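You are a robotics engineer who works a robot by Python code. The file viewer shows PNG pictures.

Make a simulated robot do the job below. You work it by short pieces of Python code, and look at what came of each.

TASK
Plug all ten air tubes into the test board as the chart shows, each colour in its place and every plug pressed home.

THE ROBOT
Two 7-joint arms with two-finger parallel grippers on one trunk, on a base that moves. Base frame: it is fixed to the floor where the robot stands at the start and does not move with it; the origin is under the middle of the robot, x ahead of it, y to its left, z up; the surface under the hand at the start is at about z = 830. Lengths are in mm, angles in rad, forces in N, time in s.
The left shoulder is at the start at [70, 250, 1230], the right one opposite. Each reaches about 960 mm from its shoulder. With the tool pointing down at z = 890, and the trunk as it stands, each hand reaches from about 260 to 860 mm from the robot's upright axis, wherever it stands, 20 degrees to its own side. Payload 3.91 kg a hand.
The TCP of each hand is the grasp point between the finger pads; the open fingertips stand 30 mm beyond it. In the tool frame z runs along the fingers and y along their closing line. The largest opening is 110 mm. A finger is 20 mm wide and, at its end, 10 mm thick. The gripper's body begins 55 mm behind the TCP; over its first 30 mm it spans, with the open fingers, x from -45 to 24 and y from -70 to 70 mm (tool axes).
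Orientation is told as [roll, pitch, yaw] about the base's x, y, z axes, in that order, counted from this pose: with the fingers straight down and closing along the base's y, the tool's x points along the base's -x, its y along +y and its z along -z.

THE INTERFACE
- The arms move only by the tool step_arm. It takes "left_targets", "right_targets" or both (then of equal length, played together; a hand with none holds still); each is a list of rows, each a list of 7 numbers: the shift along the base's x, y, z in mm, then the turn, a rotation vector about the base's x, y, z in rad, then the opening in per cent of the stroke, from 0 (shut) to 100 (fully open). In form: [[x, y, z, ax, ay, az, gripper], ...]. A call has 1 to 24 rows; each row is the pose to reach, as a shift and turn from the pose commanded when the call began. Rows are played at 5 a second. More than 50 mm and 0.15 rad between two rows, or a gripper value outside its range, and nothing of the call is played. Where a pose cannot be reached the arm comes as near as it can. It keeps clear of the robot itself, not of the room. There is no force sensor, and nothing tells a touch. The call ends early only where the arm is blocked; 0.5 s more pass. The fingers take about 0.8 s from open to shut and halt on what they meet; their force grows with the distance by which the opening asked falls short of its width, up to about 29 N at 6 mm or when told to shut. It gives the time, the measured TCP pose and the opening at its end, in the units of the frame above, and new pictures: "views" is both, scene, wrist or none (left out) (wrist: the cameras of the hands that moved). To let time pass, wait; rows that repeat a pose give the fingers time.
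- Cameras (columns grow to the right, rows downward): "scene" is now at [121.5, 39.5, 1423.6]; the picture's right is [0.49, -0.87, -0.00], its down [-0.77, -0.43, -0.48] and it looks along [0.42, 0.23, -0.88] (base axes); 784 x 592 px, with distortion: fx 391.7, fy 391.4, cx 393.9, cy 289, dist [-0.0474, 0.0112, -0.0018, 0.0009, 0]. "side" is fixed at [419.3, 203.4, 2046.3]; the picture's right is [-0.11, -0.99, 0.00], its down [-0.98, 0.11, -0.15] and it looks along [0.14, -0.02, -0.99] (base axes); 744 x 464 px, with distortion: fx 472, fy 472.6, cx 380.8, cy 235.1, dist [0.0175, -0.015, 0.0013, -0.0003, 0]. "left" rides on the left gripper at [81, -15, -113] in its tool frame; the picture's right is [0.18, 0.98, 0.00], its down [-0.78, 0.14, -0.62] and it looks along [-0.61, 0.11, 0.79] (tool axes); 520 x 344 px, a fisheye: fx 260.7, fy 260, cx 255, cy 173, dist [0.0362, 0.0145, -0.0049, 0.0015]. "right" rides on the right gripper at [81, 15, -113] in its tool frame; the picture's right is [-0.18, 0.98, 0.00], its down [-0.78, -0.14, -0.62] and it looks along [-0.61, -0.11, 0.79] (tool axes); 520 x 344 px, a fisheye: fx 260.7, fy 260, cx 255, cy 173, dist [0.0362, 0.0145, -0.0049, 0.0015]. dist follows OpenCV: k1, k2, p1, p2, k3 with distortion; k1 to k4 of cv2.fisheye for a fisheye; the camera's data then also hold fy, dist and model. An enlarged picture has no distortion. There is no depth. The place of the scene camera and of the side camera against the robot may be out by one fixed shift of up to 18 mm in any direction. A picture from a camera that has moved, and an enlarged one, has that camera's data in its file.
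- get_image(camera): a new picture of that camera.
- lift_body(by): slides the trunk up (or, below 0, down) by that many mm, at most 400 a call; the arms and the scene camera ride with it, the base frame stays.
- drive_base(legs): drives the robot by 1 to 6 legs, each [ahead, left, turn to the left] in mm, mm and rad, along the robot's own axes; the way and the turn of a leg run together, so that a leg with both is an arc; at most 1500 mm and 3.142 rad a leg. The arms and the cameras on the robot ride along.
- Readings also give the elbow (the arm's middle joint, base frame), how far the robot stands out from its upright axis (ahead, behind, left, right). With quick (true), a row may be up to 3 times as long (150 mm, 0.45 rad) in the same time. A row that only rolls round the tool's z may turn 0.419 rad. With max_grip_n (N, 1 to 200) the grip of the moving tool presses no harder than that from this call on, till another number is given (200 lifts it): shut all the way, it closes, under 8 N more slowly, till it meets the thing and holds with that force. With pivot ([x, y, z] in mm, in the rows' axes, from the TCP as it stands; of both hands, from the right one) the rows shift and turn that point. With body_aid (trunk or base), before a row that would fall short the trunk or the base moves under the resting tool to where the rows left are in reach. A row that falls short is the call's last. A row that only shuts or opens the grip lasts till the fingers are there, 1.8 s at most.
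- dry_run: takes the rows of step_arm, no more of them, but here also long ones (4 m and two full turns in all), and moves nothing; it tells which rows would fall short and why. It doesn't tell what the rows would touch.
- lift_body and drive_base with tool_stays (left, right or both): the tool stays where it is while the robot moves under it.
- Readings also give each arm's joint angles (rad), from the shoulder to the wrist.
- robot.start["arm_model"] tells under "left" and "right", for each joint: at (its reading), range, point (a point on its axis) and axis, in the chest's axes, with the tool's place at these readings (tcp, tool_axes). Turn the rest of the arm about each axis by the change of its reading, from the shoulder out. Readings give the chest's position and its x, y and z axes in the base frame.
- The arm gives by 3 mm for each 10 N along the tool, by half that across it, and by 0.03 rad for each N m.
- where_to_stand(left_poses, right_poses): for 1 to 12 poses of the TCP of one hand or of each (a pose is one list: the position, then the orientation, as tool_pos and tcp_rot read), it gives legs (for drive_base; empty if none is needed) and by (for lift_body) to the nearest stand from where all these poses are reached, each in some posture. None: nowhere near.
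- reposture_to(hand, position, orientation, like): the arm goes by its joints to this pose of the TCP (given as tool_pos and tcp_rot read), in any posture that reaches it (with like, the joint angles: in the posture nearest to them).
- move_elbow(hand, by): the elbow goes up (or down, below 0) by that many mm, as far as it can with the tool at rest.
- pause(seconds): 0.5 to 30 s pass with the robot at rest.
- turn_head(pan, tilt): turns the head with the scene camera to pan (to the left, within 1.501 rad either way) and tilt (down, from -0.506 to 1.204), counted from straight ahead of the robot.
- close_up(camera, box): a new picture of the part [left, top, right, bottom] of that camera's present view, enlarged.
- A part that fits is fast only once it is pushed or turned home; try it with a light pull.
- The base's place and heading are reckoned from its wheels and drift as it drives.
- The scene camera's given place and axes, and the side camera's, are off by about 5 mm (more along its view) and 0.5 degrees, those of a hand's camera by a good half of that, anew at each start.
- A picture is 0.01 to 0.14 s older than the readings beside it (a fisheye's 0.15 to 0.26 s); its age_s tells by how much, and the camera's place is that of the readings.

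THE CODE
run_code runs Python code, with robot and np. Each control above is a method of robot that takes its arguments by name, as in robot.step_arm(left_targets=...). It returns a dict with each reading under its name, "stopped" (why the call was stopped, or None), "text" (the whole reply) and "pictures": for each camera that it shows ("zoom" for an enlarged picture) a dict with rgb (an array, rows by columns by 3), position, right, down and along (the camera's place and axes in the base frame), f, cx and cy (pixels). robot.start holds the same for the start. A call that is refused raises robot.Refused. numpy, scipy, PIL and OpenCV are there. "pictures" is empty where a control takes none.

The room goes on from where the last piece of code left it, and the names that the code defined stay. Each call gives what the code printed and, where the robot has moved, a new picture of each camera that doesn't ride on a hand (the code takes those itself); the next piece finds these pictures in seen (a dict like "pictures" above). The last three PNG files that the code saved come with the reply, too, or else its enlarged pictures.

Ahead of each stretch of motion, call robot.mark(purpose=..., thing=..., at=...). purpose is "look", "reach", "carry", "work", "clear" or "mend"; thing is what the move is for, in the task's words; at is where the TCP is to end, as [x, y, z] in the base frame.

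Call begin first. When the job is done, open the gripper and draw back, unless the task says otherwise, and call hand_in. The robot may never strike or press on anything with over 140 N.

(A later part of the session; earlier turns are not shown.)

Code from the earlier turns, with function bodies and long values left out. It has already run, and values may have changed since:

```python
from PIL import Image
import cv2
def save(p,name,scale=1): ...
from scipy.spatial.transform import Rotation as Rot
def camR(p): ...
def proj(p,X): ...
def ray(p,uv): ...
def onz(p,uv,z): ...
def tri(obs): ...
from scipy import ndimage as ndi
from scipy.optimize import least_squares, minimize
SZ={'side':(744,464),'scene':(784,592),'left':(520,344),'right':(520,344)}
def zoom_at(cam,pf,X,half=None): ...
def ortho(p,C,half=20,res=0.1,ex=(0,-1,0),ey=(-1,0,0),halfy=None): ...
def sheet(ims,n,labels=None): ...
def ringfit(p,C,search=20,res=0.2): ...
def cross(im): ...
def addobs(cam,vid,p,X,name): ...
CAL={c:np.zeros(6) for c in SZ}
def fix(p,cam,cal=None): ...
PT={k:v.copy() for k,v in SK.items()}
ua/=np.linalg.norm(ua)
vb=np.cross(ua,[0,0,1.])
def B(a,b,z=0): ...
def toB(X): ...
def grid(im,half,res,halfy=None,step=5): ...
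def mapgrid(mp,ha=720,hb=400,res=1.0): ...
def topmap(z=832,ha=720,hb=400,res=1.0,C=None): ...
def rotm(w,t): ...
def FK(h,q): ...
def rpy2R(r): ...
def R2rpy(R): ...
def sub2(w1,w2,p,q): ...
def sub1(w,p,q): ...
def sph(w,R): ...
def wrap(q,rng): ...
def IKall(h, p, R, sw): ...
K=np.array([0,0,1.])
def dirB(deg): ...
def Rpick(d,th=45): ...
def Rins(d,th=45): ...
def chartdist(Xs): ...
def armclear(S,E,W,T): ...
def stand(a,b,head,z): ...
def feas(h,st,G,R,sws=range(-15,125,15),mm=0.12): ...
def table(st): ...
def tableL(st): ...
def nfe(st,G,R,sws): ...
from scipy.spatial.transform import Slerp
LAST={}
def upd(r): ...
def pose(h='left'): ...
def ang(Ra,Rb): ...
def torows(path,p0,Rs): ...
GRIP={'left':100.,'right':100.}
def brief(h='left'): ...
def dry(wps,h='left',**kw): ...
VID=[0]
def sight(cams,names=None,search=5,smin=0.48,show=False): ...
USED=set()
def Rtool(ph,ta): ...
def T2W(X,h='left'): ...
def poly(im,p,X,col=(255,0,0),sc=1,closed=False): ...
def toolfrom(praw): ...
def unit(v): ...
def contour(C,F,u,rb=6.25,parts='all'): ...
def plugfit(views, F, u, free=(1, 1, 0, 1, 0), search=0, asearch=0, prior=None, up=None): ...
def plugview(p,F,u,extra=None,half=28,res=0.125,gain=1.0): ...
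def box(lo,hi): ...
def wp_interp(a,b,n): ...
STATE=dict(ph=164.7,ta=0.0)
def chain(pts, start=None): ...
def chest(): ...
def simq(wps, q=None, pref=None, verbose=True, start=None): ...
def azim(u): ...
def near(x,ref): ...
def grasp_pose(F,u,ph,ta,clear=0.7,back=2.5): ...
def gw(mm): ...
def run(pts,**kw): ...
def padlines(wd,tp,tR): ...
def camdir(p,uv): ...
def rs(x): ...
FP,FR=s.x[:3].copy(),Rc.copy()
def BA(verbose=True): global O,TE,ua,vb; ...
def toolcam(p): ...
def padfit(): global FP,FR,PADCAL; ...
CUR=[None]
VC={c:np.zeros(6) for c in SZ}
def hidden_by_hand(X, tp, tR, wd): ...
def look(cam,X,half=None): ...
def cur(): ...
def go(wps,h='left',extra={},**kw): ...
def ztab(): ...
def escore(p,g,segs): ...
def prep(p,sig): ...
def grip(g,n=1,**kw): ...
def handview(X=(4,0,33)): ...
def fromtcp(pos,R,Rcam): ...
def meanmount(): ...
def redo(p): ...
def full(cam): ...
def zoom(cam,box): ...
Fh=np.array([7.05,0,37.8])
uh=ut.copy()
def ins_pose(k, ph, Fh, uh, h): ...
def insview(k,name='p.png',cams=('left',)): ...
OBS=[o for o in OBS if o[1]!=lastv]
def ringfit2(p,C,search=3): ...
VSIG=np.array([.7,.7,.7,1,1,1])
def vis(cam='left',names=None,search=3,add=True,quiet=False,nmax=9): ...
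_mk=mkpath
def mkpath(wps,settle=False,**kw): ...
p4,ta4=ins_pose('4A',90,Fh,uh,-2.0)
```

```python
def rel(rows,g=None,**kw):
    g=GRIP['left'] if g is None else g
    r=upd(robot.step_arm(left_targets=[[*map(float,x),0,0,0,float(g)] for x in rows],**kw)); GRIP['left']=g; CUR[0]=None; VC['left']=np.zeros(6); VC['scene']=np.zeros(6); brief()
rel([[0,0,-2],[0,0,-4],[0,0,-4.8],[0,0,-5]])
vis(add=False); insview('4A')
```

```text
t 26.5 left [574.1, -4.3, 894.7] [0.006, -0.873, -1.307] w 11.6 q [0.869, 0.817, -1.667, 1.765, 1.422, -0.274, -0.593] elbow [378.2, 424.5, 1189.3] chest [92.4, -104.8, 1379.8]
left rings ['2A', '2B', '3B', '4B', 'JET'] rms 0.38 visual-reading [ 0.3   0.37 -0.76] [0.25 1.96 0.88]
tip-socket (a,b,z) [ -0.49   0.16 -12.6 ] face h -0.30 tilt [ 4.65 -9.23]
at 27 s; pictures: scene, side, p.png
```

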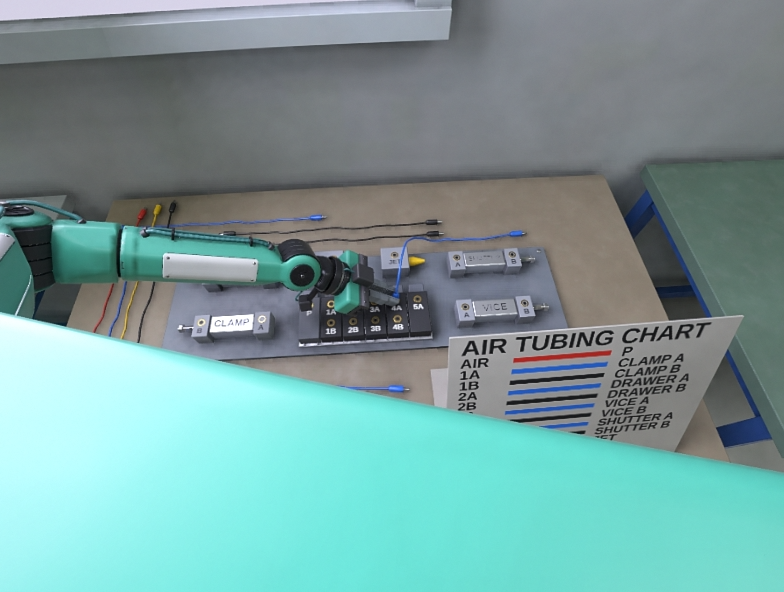

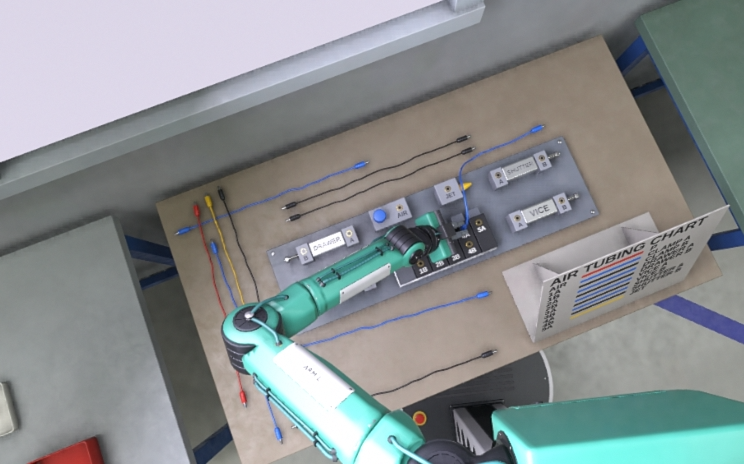

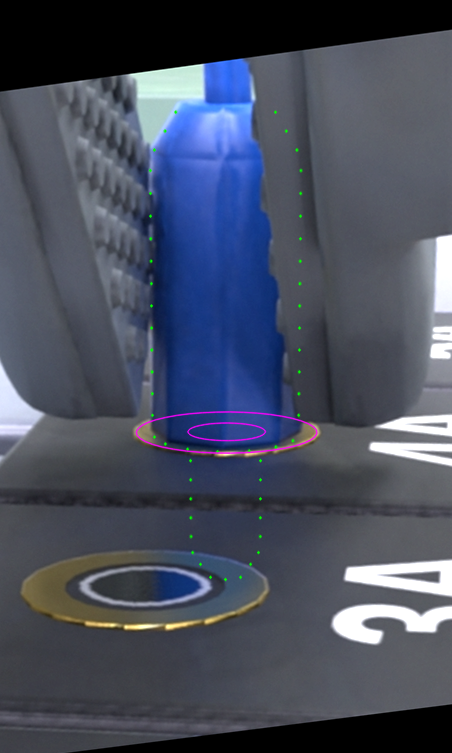

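```python
robot.mark(purpose='work',thing='light pull on the plug in 4A',at=[574.0,-4.0,896.0])
rel([[0,0,4],[0,0,8],[0,0,9.3],[0,0,9.5]])
vis(add=False); insview('4A')
```

```text
t 27.5 left [574.4, -4.8, 895.1] [0.0, -0.856, -1.301] w 11.6 q [0.871, 0.819, -1.662, 1.777, 1.367, -0.295, -0.536] elbow [379.0, 425.8, 1192.2] chest [95.9, -106.1, 1380.4]
left rings ['2A', '2B', '3B', '4B', 'JET'] rms 0.43 visual-reading [ 0.24  0.39 -0.9 ] [-1.45  0.79 -0.94]
tip-socket (a,b,z) [ -0.39   0.13 -12.71] face h -0.41 tilt [-2.42  4.45]
at 28 s; pictures: scene, side, p.png
```

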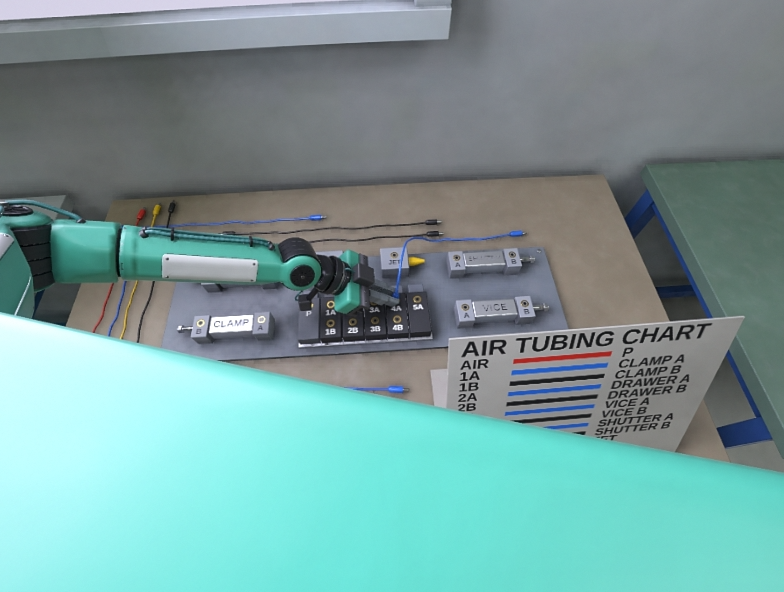

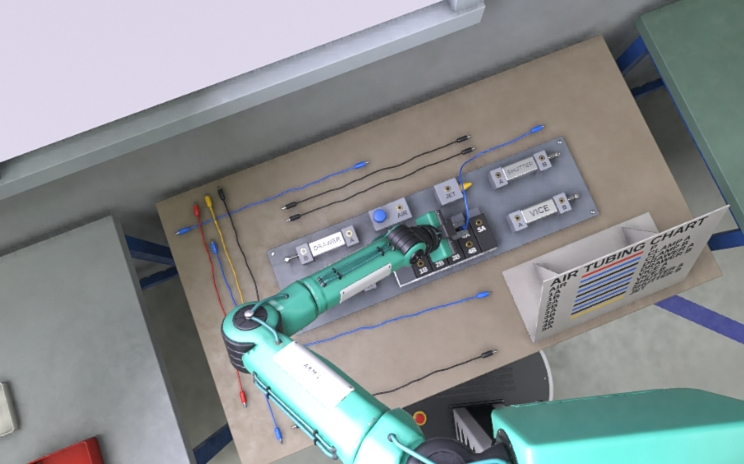

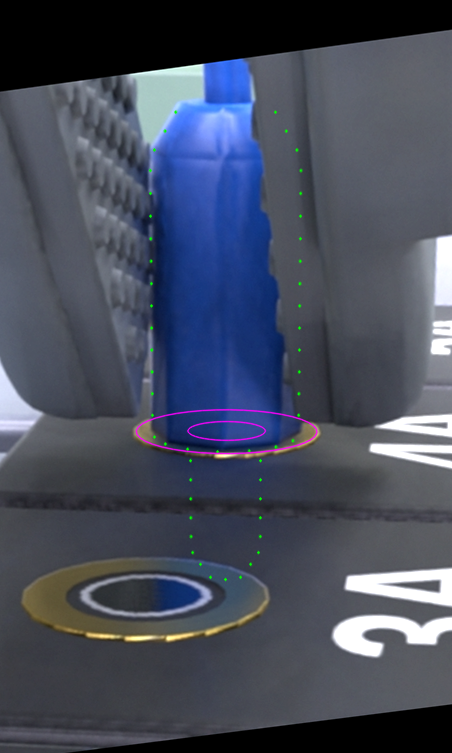

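```python
def plugfit(views,F,u,free=(1,1,0,1,0),search=0,asearch=0,prior=None,up=None):
    F=np.array(F,float);u=unit(u); up=K if up is None else up; e2=unit(np.cross(up,u)); e3=np.cross(u,e2); free=np.array(free,bool)
    def mk(x):
        y=np.zeros(5); y[free]=x; u2=unit(u+e2*y[3]/12+e3*y[4]/12); return F-8*u+y[0]*u+y[1]*e2+y[2]*e3+8*u2,u2,y
    x=np.zeros(free.sum())
    for lv,mm in enumerate(([0.9] if search else [])+[0.45,0.22]):
        G=[prep(p,max(0.8,mm*p['f']/np.linalg.norm(F-p['position']))) for p in views]
        def f(x):
            F2,u2,y=mk(x); s=np.mean([escore(p,g,contour(p['position'],F2,u2,6.2)) for p,g in zip(views,G)])
            return -s+(0 if prior is None else 0.002*((y/np.array(prior))**2).sum())
        if lv==0 and search:
            best=[]
            for a in np.arange(-search,search+.1,1.5):
                for b in np.arange(-search,search+.1,1.0):
                    for t in ([0] if not asearch else np.arange(-asearch,asearch+.1,6)):
                        y=np.array([a,b,0,np.tan(np.radians(t))*12,0]); best.append((f(y[free]),tuple(y)))
            x=np.array(min(best)[1])[free]
        rs=[minimize(f,x,method='Nelder-Mead',options=dict(initial_simplex=np.vstack([x,x+np.eye(len(x))*mm*k]),xatol=0.02,fatol=1e-5)) for k in (1.5,-1.5)]
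        r=min(rs,key=lambda r:r.fun); x=r.x
    F2,u2,y=mk(x); return F2,u2,-r.fun
def findplug(a,b,d,cams=('side','scene'),search=7,asearch=12,z=None,name='p.png',free3=False):
    F0=B(a,b,ztab()+6 if z is None else z); vs=[look(c,F0,43 if c=='left' else None) for c in cams]
    F1,u1,s=plugfit(vs,F0,dirB(d),search=search,asearch=asearch)
    if free3: F1,u1,s=plugfit(vs,F1,u1,free=(1,1,1,1,1))
    print('plug',toB(F1),'above table %.1f'%(F1[2]-ztab()),'dir %.1f'%azim(u1),'pitch %.1f'%np.degrees(np.arcsin(u1[2])),'score %.2f'%s)
    Image.fromarray(np.hstack([plugview(p,F1,u1,res=0.11) for p in vs])).save(name); return F1,u1
def smap(a0,a1,b0,b1,res=0.6,z=None,name='map.png'):
    ha=(a1-a0)/2; hb=(b1-b0)/2; mp=topmap(ha=ha,hb=hb,res=res,C=B((a0+a1)/2,(b0+b1)/2,ztab()+6 if z is None else z)).copy()
    for g in range(-700,701,50):
        x=int((a1-g)/res); cv2.line(mp,(x,0),(x,10),(255,255,0)); cv2.putText(mp,str(g),(x-12,23),0,0.4,(255,255,0))
        y=int((b1-g)/res); cv2.line(mp,(0,y),(10,y),(255,255,0)); cv2.putText(mp,str(g),(12,y+4),0,0.4,(255,255,0))
    Image.fromarray(mp).save(name)
smap(-500,100,-80,300,0.5)
```

```text
at 28 s; pictures: map.png
```

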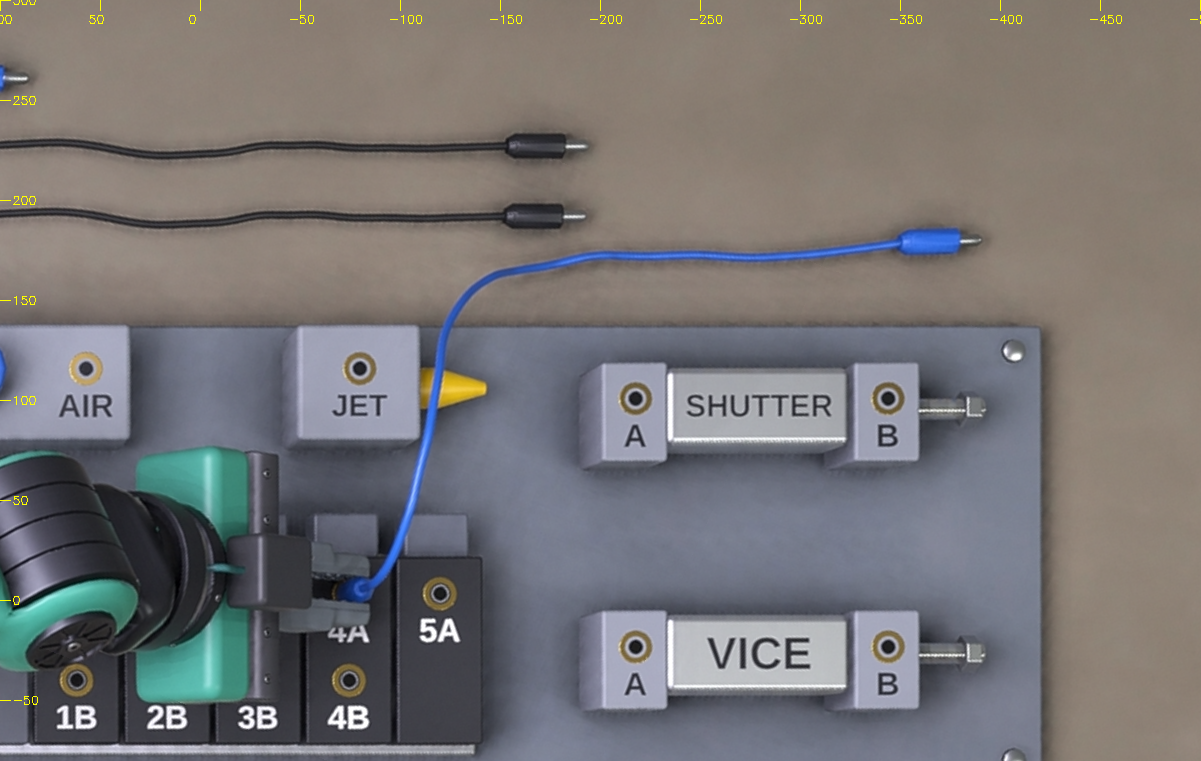

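```python
Fp,up_=findplug(-379,180,-88,free3=True)
Fp[2]=ztab()+6; php=near(azim(up_),270); tap=44
pg=grasp_pose(Fp,up_,php,tap)
tp,tR=cur()
plan=[(tp-45*tR[:,2]+[0,0,15],90,-47,gw(26)),(B(-20,30,1050),130,-20,gw(26)),(B(-220,150,1060),230,20,gw(26)),(pg+[0,0,105],php,tap,gw(26))]
w=chain(plan); q,_,_=simq(w); print(dry(w))
C_=LAST['chest position']; LAST['chest position']=[C_[0],C_[1],C_[2]-82]
st=(pg+[0,0,23],Rtool(php,tap))
pi_,tai=ins_pose('SHA',180,np.array([6.,0,39.]),np.array([np.cos(np.radians(tap)),0,np.sin(np.radians(tap))]),16)
w2=chain([(pg,php,tap,0),(pg+[0,0,60]+15*ua,php,tap-5,0),(B(-250,130,985),215,-10,0),(pi_+[0,0,25],180,tai,0),(pi_,180,tai,0)],(st[0],php,tap,0)); simq(w2,q,start=st)
LAST['chest position']=C_
```

```text
plug [-377.69  179.64  826.49] above table 5.9 dir -89.3 pitch 2.3 score 0.62
sim q [ 0.98 -0.1  -1.06  0.65  1.38 -0.83  2.23] margins [1.79 0.3  0.9  0.41 1.46 0.38 0.77] worst 0.0 elbow [  65.25  -51.83 1168.33]
every row is in reach
sim q [ 1.36  0.08 -2.01  1.6   0.57 -1.48  2.1 ] margins [1.57 0.28 0.55 0.54 1.45 0.47 0.59] worst 0.0 elbow [ 117.44   19.78 1208.51]
at 28 s; pictures: scene, side, p.png
```

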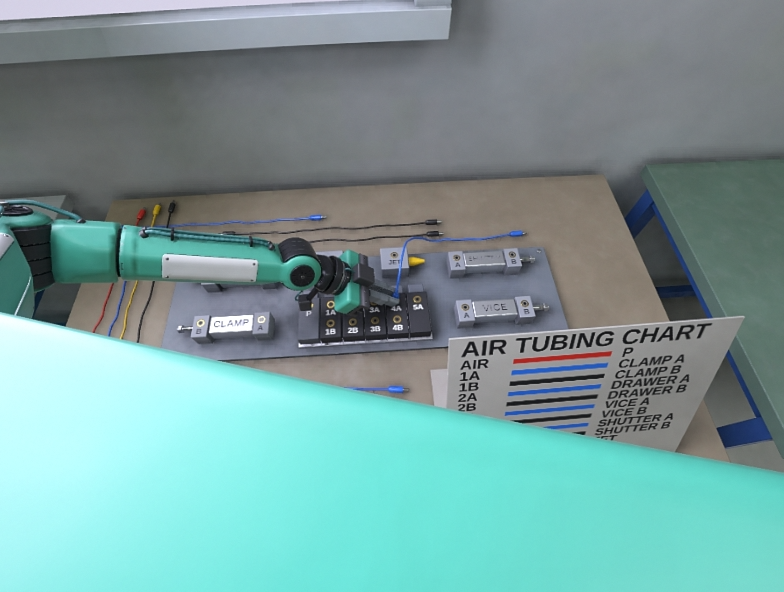

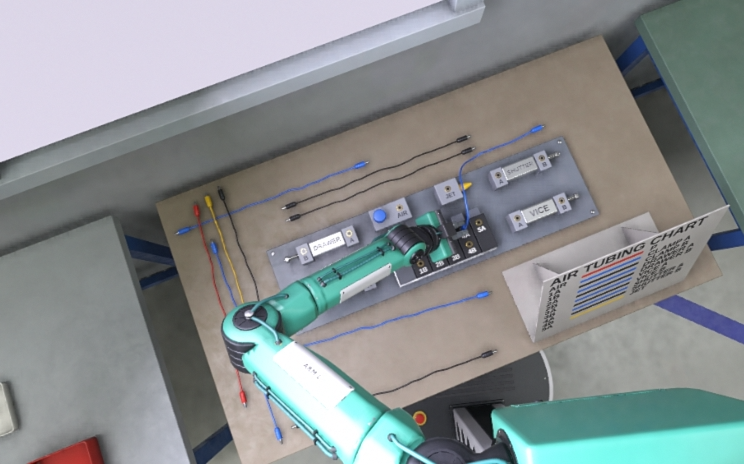

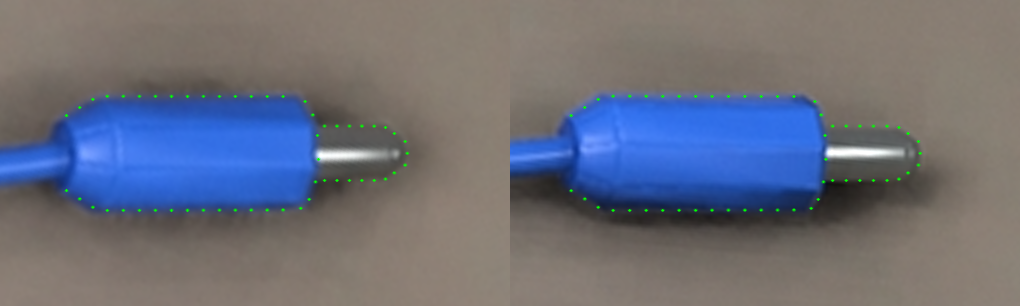

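```python
robot.mark(purpose='clear',thing='blue plug in 4A',at=list(map(float,plan[0][0])))
grip(gw(26))
robot.mark(purpose='reach',thing='second plug of the blue tube',at=list(map(float,pg)))
if run(plan):
    upd(robot.lift_body(by=-82)); brief()
    vis(); pw=look('left',Fp,43); F2,u2,s=plugfit([pw],Fp,up_*[1,1,0],search=3); print(toB(F2),azim(u2),s)
    Image.fromarray(plugview(pw,F2,u2,res=0.08,extra=padlines(LAST['left_gripper_width']+1.6,*cur()))).save('p2.png')
    save(zoom('scene',[340,150,600,350]),'s.png')
```

```text
t 28.5 left [574.6, -4.6, 897.9] [0.01, -0.863, -1.32] w 26.3 q [0.876, 0.82, -1.663, 1.778, 1.391, -0.291, -0.565] elbow [382.3, 426.1, 1194.1] chest [95.2, -105.2, 1380.3]
err [-0.34 -0.19 -1.38] [ 0.42  9.12 -0.07]
t 35.0 left [827.4, -251.3, 953.4] [0.012, 0.765, 1.857] w 26.3 q [0.916, -0.133, -0.852, 0.67, 1.175, -0.913, 2.222] elbow [481.9, 82.7, 1149.4] chest [95.9, -106.7, 1380.1]
t 36.5 left [827.2, -251.5, 872.2] [0.008, 0.764, 1.855] w 26.3 q [0.92, -0.127, -0.864, 0.677, 1.182, -0.911, 2.227] elbow [486.5, 78.3, 1068.6] chest [94.6, -106.9, 1298.5]
left rings ['VIB'] rms 0.08 visual-reading [-0.26  0.79  0.09] [-0.28  0.87  0.01]
[-377.18  179.78  826.55] -88.55026800844027 0.6223831508120844
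at 37 s; pictures: scene, side, p2.png, s.png
```

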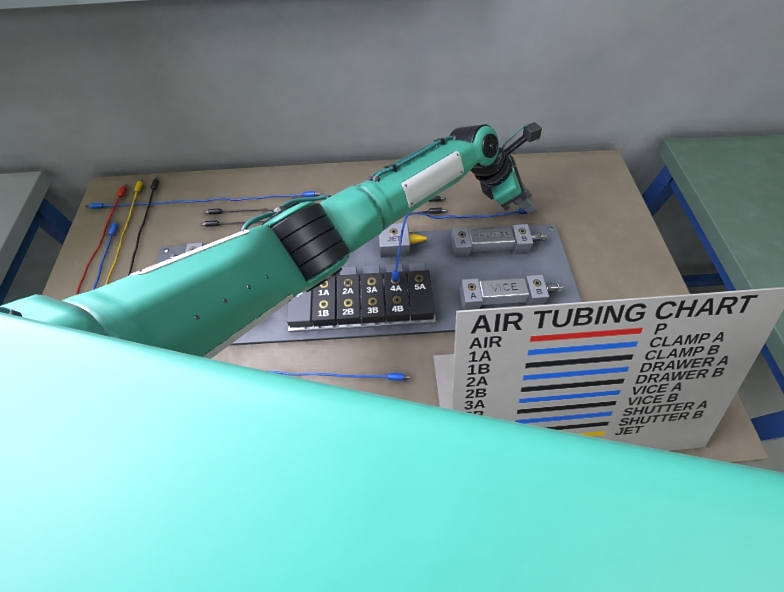

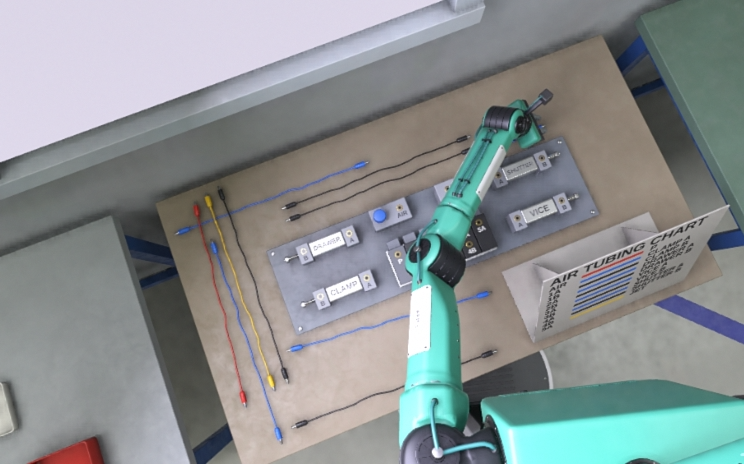

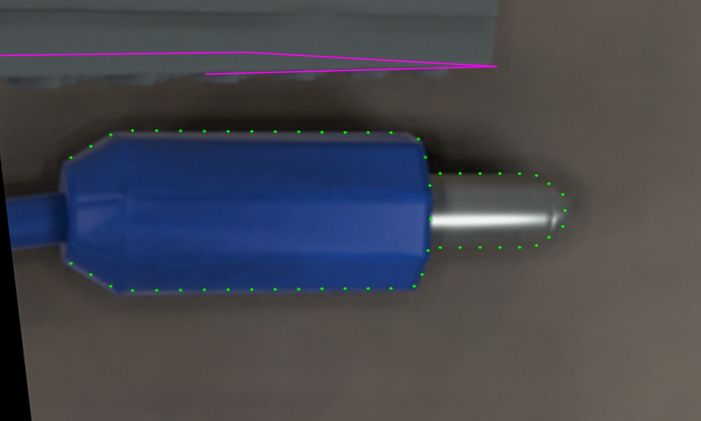

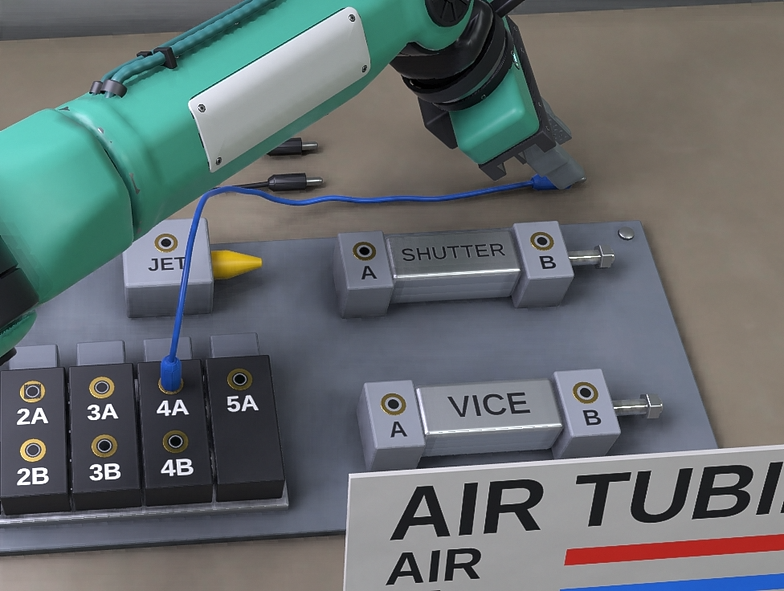

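```python
def hover_fit(F,u,search=3,name='p2.png'):
    vis(); pw=look('left',F,43); F2,u2,s=plugfit([pw],F,u,search=search,asearch=6 if search>3 else 0)
    print('hand cam plug',toB(F2),'dir %.1f'%azim(u2),'score %.2f'%s,'moved',F2-F)
    Image.fromarray(plugview(pw,F2,u2,res=0.1,gain=1.4,extra=padlines(LAST['left_gripper_width']+1.6,*cur()))).save(name); return F2,u2,s
def inhand(Ft,ut,name='p3.png'):
    global Fh,uh
    hv=handview(Ft-4*ut); UPT=np.array([ut[2],0,-ut[0]])
    Fh,uh,s=plugfit([hv],Ft,ut,free=(1,0,0,0,0),up=UPT,search=0)
    best=max([plugfit([hv],Ft+ut*k,ut,free=(1,0,0,0,0),up=UPT) for k in (-2,2)]+[(Fh,uh,s)],key=lambda t:t[2]); Fh,uh,s=best
    print('in hand',Fh,'shift %.2f'%((Fh-Ft)@ut),'score %.2f'%s,'corner behind face %.1f'%((Fh-[10,0,30])@uh))
    Image.fromarray(plugview(hv,Fh,uh,res=0.08,gain=1.4,extra=padlines(LAST['left_gripper_width']+1.6,np.zeros(3),np.eye(3)))).save(name); return s
def pick(F,u,ta,clear=0.6,back=2.8):
    global pg
    ph=near(azim(u),STATE['ph']); pg=grasp_pose(F,u,ph,ta,clear,back)
    off=cur()[0]-pose()[0]
    if not run([(pg,ph,ta,GRIP['left'])],vmax=10): return False
    grip(0)
    tp,tR=pose(); Ft=tR.T@(F-tp-off); Ft[1]=0.1; ut=tR.T@u; ut[1]=0; ut=unit(ut)
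    s=inhand(Ft,ut); return 10.5<LAST['left_gripper_width']<13.5 and s>0.45
print(pick(F2,u2,44))
```

```text
err [ 0.85  0.92 -0.88] [-4.09 -0.48  1.69]
t 37.7 left [828.1, -249.5, 848.8] [0.001, 0.772, 1.865] w 26.3 q [0.906, -0.155, -0.845, 0.6, 1.192, -0.86, 2.164] elbow [477.6, 70.4, 1065.0] chest [94.8, -107.2, 1298.5]
t 38.2 left [828.3, -249.8, 849.2] [0.002, 0.771, 1.865] w 11.3 q [0.908, -0.155, -0.845, 0.599, 1.19, -0.862, 2.166] elbow [478.2, 70.1, 1065.7] chest [94.8, -107.2, 1298.5]
in hand [ 6.81  0.1  38.32] shift -0.37 score 0.45 corner behind face 3.5
False
at 38 s; pictures: scene, side, p3.png
```

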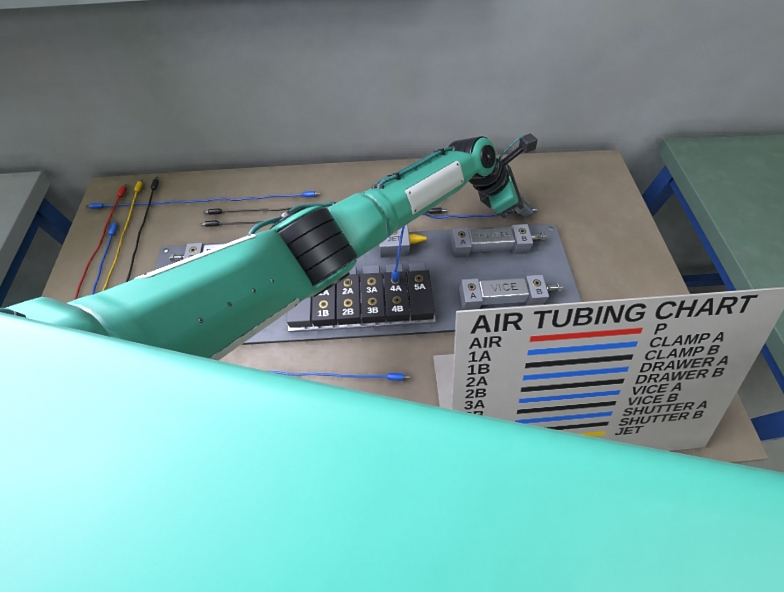

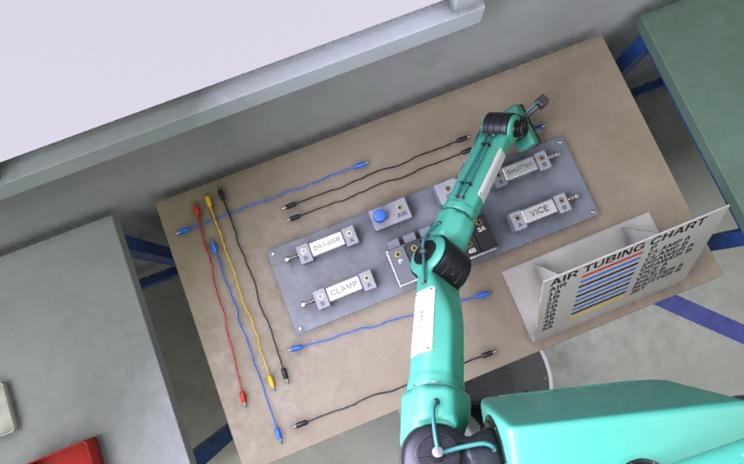

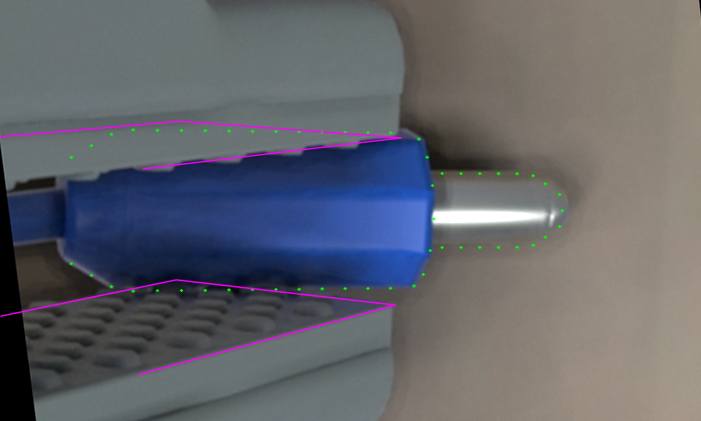

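```python
def hover_ins(k):
    vis(); insview(k,cams=('left','scene'))
k='SHA'; phi=180
pi_,tai=ins_pose(k,phi,Fh,uh,17)
plan=[(pg+[0,0,55]+12*ua,STATE['ph'],40,0),(B(-255,135,975),210,-15,0),(pi_+[0,0,25],phi,tai,0),(pi_,phi,tai,0)]
w=chain(plan); simq(w); print(dry(w))
robot.mark(purpose='carry',thing='blue tube, second plug to SHUTTER A',at=list(map(float,pi_)))
if run(plan,vmax=35,settle=True):
    vis('scene',add=False); hover_ins(k); save(zoom('scene',[330,140,590,340]),'s.png')
```

```text
sim q [ 1.29  0.11 -1.92  1.6   0.51 -1.52  2.03] margins [1.64 0.27 0.65 0.62 1.66 0.43 0.64] worst 0.0 elbow [ 130.86   14.7  1184.1 ]
every row is in reach
err [-1.65  0.12  1.42] [-0.06  2.88 -1.8 ]
t 42.8 left [684.3, -141.5, 916.5] [0.001, -0.797, 0.264] w 11.2 q [1.201, 0.136, -1.801, 1.613, 0.415, -1.58, 1.932] elbow [533.1, 182.3, 1148.8] chest [96.4, -106.7, 1295.3]
scene rings ['3B', '4B', '2B', '1B', '3A', '2A', '5A', 'VIA', '1A'] rms 0.22 
left rings ['5A', 'SHA', 'SHB', 'JET', 'AIR'] rms 0.48 visual-reading [-0.47 -0.62 -2.32] [-0.1  -0.92  1.23]
tip-socket (a,b,z) [ 0.08 -2.27  3.76] face h 16.06 tilt [-1.96 -0.16]
at 43 s; pictures: scene, side, p.png, s.png
```

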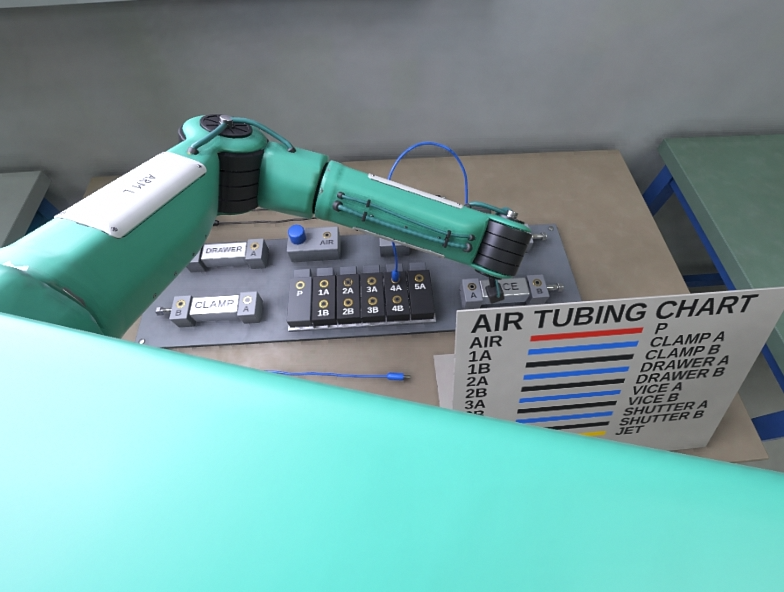

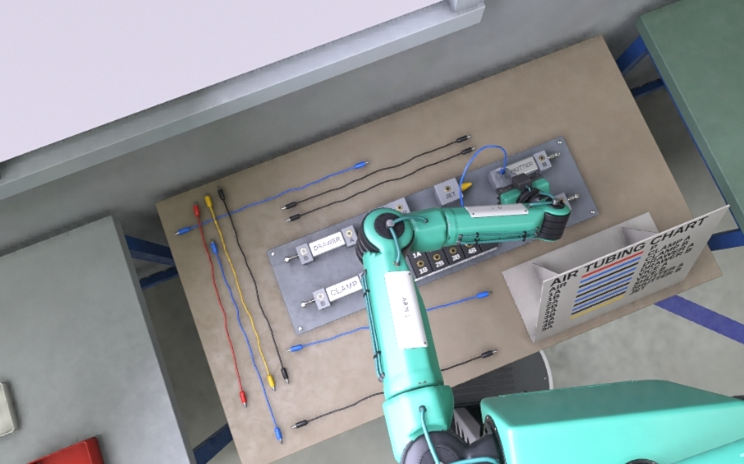

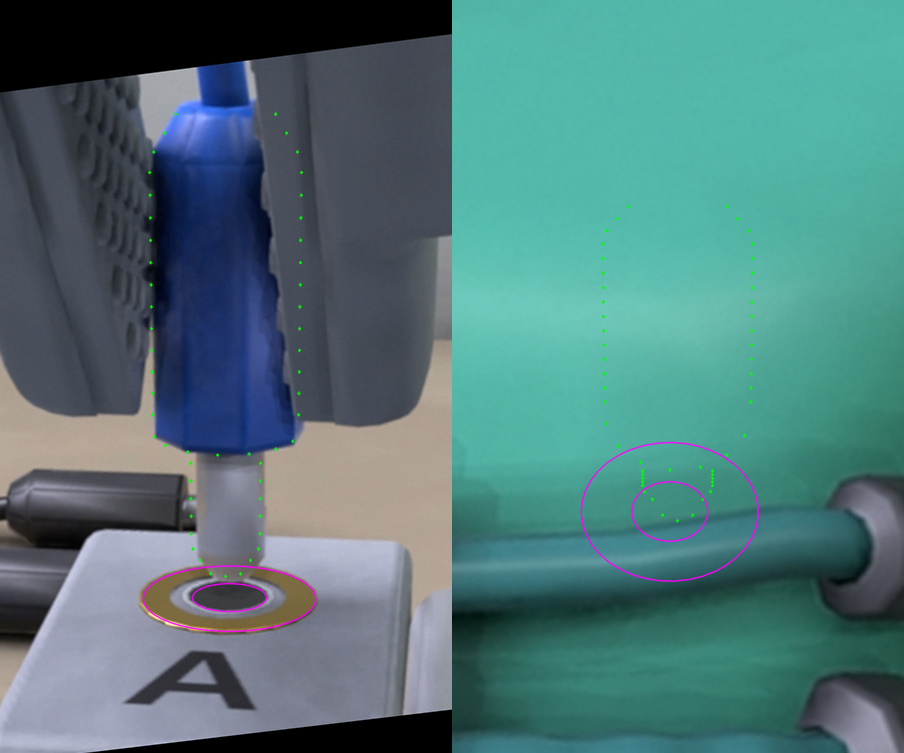

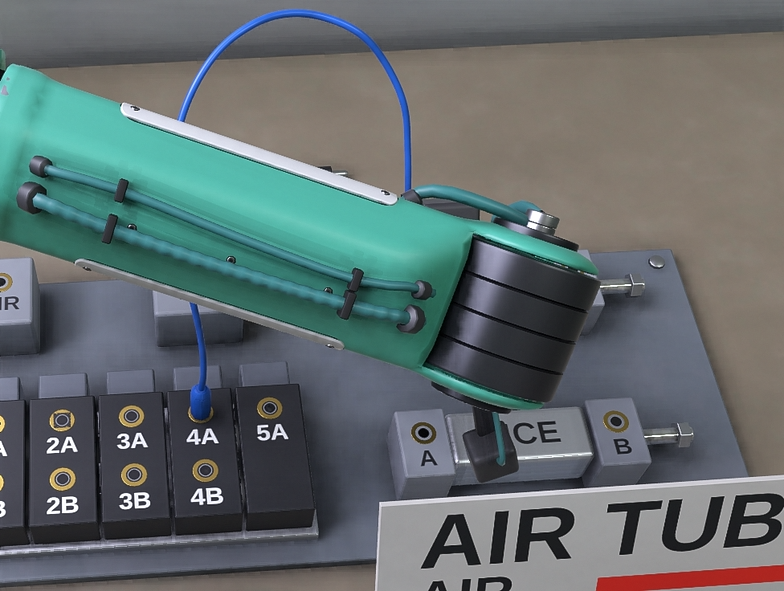

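```python
print(VC)
insview('SHA',cams=('left','side'))
tp,tR=cur(); Fw=tp+tR@Fh; uw=tR@uh
ps=look('side',Fw); im=cv2.resize(ps['rgb'],None,fx=1.5,fy=1.5,interpolation=cv2.INTER_CUBIC)
for l in padlines(12,*cur()): poly(im,ps,l,sc=1.5)
t=np.linspace(0,2*np.pi,40)[:,None]
for s_,r_ in ((-23.8,6.2),(-28.4,3.8)): poly(im,ps,Fw+s_*uw+r_*(np.cos(t)*ua+np.sin(t)*vb),(0,255,0),1.5)
Image.fromarray(im).save('s.png')
```

```text
{'side': array([0., 0., 0., 0., 0., 0.]), 'scene': array([-0.03,  0.03,  0.01,  0.01,  0.09, -0.22]), 'left': array([-0.39, -2.64, -0.02,  0.39, -0.35, -0.29]), 'right': array([0., 0., 0., 0., 0., 0.])}
tip-socket (a,b,z) [ 0.08 -2.27  3.76] face h 16.06 tilt [-1.96 -0.16]
at 43 s; pictures: p.png, s.png
```

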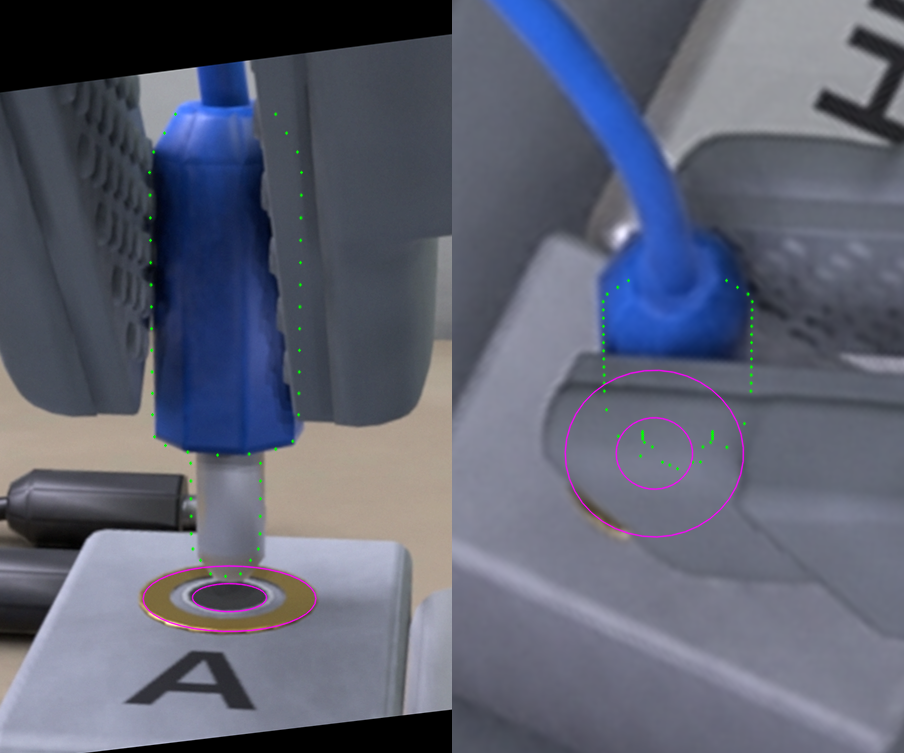

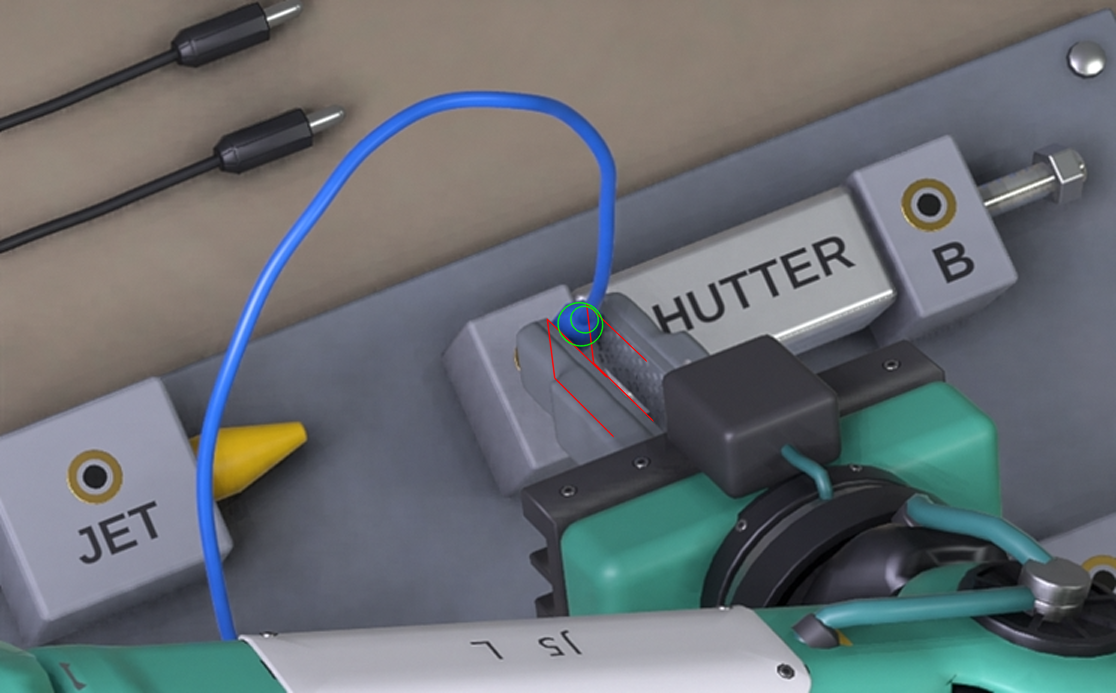

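```python
def escore(p,g,segs):
    X=np.vstack(segs); uv=proj(p,X); ns=[];i=0;wt=[]
    for j,s in enumerate(segs):
        t=np.gradient(uv[i:i+len(s)],axis=0); i+=len(s); ns.append(np.stack([-t[:,1],t[:,0]],1)/(np.linalg.norm(t,axis=1)[:,None]+1e-9)); wt+=[p.get('pinw',g[2]) if j in(2,3) else 1]*len(s)
    n=np.vstack(ns); co=[uv[:,1],uv[:,0]]
    v=np.stack([ndi.map_coordinates(g[0][...,k],co,order=1)*n[:,0]+ndi.map_coordinates(g[1][...,k],co,order=1)*n[:,1] for k in range(3)],1)
    v=np.linalg.norm(v,axis=1); v=v/(v+6); wt=np.array(wt,float)
    if 'mask' in p and len(p['mask'])==len(v): wt=wt*~p['mask']
    elif 'hand' in p: v=np.where(hidden_by_hand(X,*p['hand']),0.4,v)
    return np.average(v,weights=wt)
def refine_hand():
    global Fh,uh
    hv=handview(Fh-4*uh); X=np.vstack(contour(hv['position'],Fh,uh,6.2)); hv['mask']=hidden_by_hand(X,np.zeros(3),np.eye(3),10.5); hv['pinw']=2.0
    F2,u2,s=plugfit([hv],Fh,uh,free=(1,1,0,1,0),up=np.array([uh[2],0,-uh[0]]),prior=(1.5,0.5,1,0.3,1))
    print('hand refit: shift along %.2f'%((F2-Fh)@uh),'face y %.2f'%F2[1],'tip y %.2f'%(F2+12*u2)[1],'score %.2f'%s); Fh,uh=F2,u2
def ins_pose(k,ph,Fh,uh,h,off=(0,0)):
    ta=-np.degrees(np.arctan2(uh[0],uh[2])); R=Rtool(ph,ta); tip=Fh+11*uh
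    return PT[k]+[0,0,h-11]+off[0]*ua+off[1]*vb-R@tip,ta
refine_hand()
pi_,tai=ins_pose(k,phi,Fh,uh,14.3,off=(0,-0.2))
run([(pi_,phi,tai,0)],settle=True); vis(); insview(k,cams=('left','side'))
```

```text
hand refit: shift along -0.05 face y -0.27 tip y -0.41 score 0.59
err [0.77 0.5  0.67] [ 3.11 -3.51 -1.36]
t 43.6 left [686.4, -140.7, 913.0] [0.003, -0.804, 0.263] w 11.2 q [1.197, 0.136, -1.805, 1.604, 0.407, -1.576, 1.932] elbow [531.5, 180.3, 1146.2] chest [96.5, -106.7, 1295.4]
left rings ['5A', 'SHA', 'SHB', 'JET', 'AIR'] rms 0.57 visual-reading [-0.28  0.05  0.42] [-1.89  1.05  0.18]
tip-socket (a,b,z) [0.38 0.54 3.16] face h 15.46 tilt [  5.55 -10.12]
at 44 s; pictures: scene, side, p.png
```

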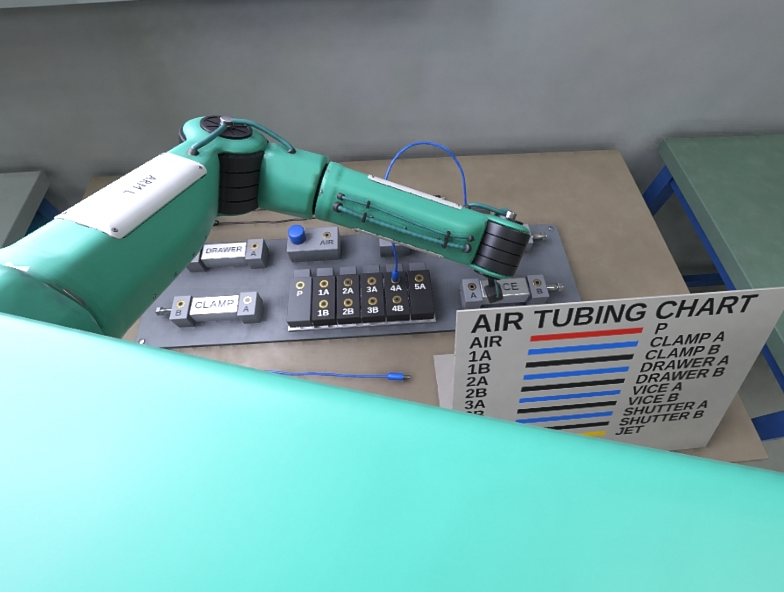

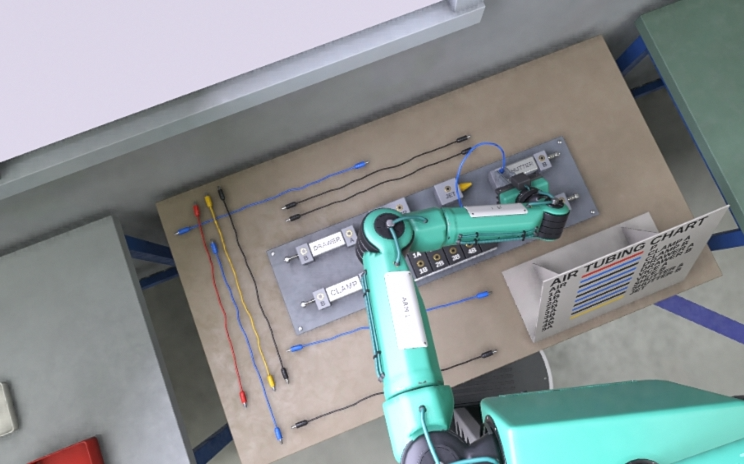

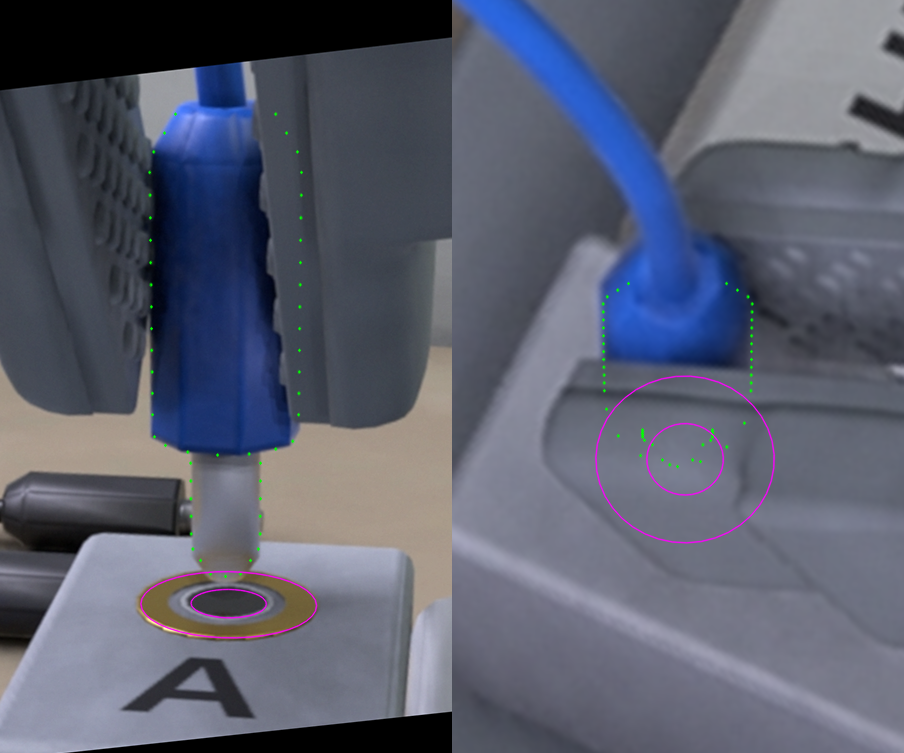

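```python
LABEL={'SHA':'SHUTTER A','SHB':'SHUTTER B','VIA':'VICE A','VIB':'VICE B','DRA':'DRAWER A','DRB':'DRAWER B','CLA':'CLAMP A','CLB':'CLAMP B'}
def faceh(k):
    tp,tR=cur(); return float((tp+tR@Fh-PT[k])[2])
def press(k,over=7.5,off=(0,0),name='p4.png'):
    tp,tR=cur(); d=PT[k]+off[0]*ua+off[1]*vb-(tp+tR@(Fh+11*uh)); d[2]=0; h=faceh(k); z0=pose()[0][2]
    robot.mark(purpose='work',thing='press the plug home in '+LABEL.get(k,k),at=list(map(float,tp+d-[0,0,h])))
    hs=[h-1.0,10.5,6,1.5,-3,-over+1.5,-over]
    rel([d+[0,0,x-h] for x in hs]); USED.add(k)
    hn=h+pose()[0][2]-z0; print('face height by reading %.2f'%hn)
    if hn>1.3: vis(add=False); insview(k,name); return False
    robot.mark(purpose='work',thing='light pull on the plug in '+LABEL.get(k,k),at=list(map(float,pose()[0])))
    z1=pose()[0][2]; rel([[0,0,over*0.6],[0,0,over+1.5],[0,0,over+2.5]]); print('rise under pull %.2f'%(pose()[0][2]-z1))
    vis(add=False); insview(k,name); return pose()[0][2]-z1<1.4 and faceh(k)<0.8
print(press('SHA'))
```

```text
t 45.3 left [685.3, -141.0, 898.2] [0.007, -0.819, 0.263] w 11.2 q [1.169, 0.122, -1.817, 1.567, 0.37, -1.566, 1.939] elbow [525.4, 174.4, 1139.1] chest [92.5, -104.3, 1296.4]
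face height by reading 0.66
t 46.0 left [686.2, -141.2, 898.0] [0.009, -0.802, 0.262] w 11.2 q [1.169, 0.129, -1.808, 1.578, 0.384, -1.564, 1.93] elbow [528.9, 175.4, 1138.7] chest [94.8, -107.0, 1296.3]
rise under pull -0.20
left rings ['5A', 'SHB', 'JET'] rms 1.06 visual-reading [-0.34 -0.19 -0.42] [ 1.32 -5.39  0.83]
tip-socket (a,b,z) [  0.07   0.31 -12.57] face h -0.27 tilt [ 8.99 -3.39]
True
at 46 s; pictures: scene, side, p4.png
```

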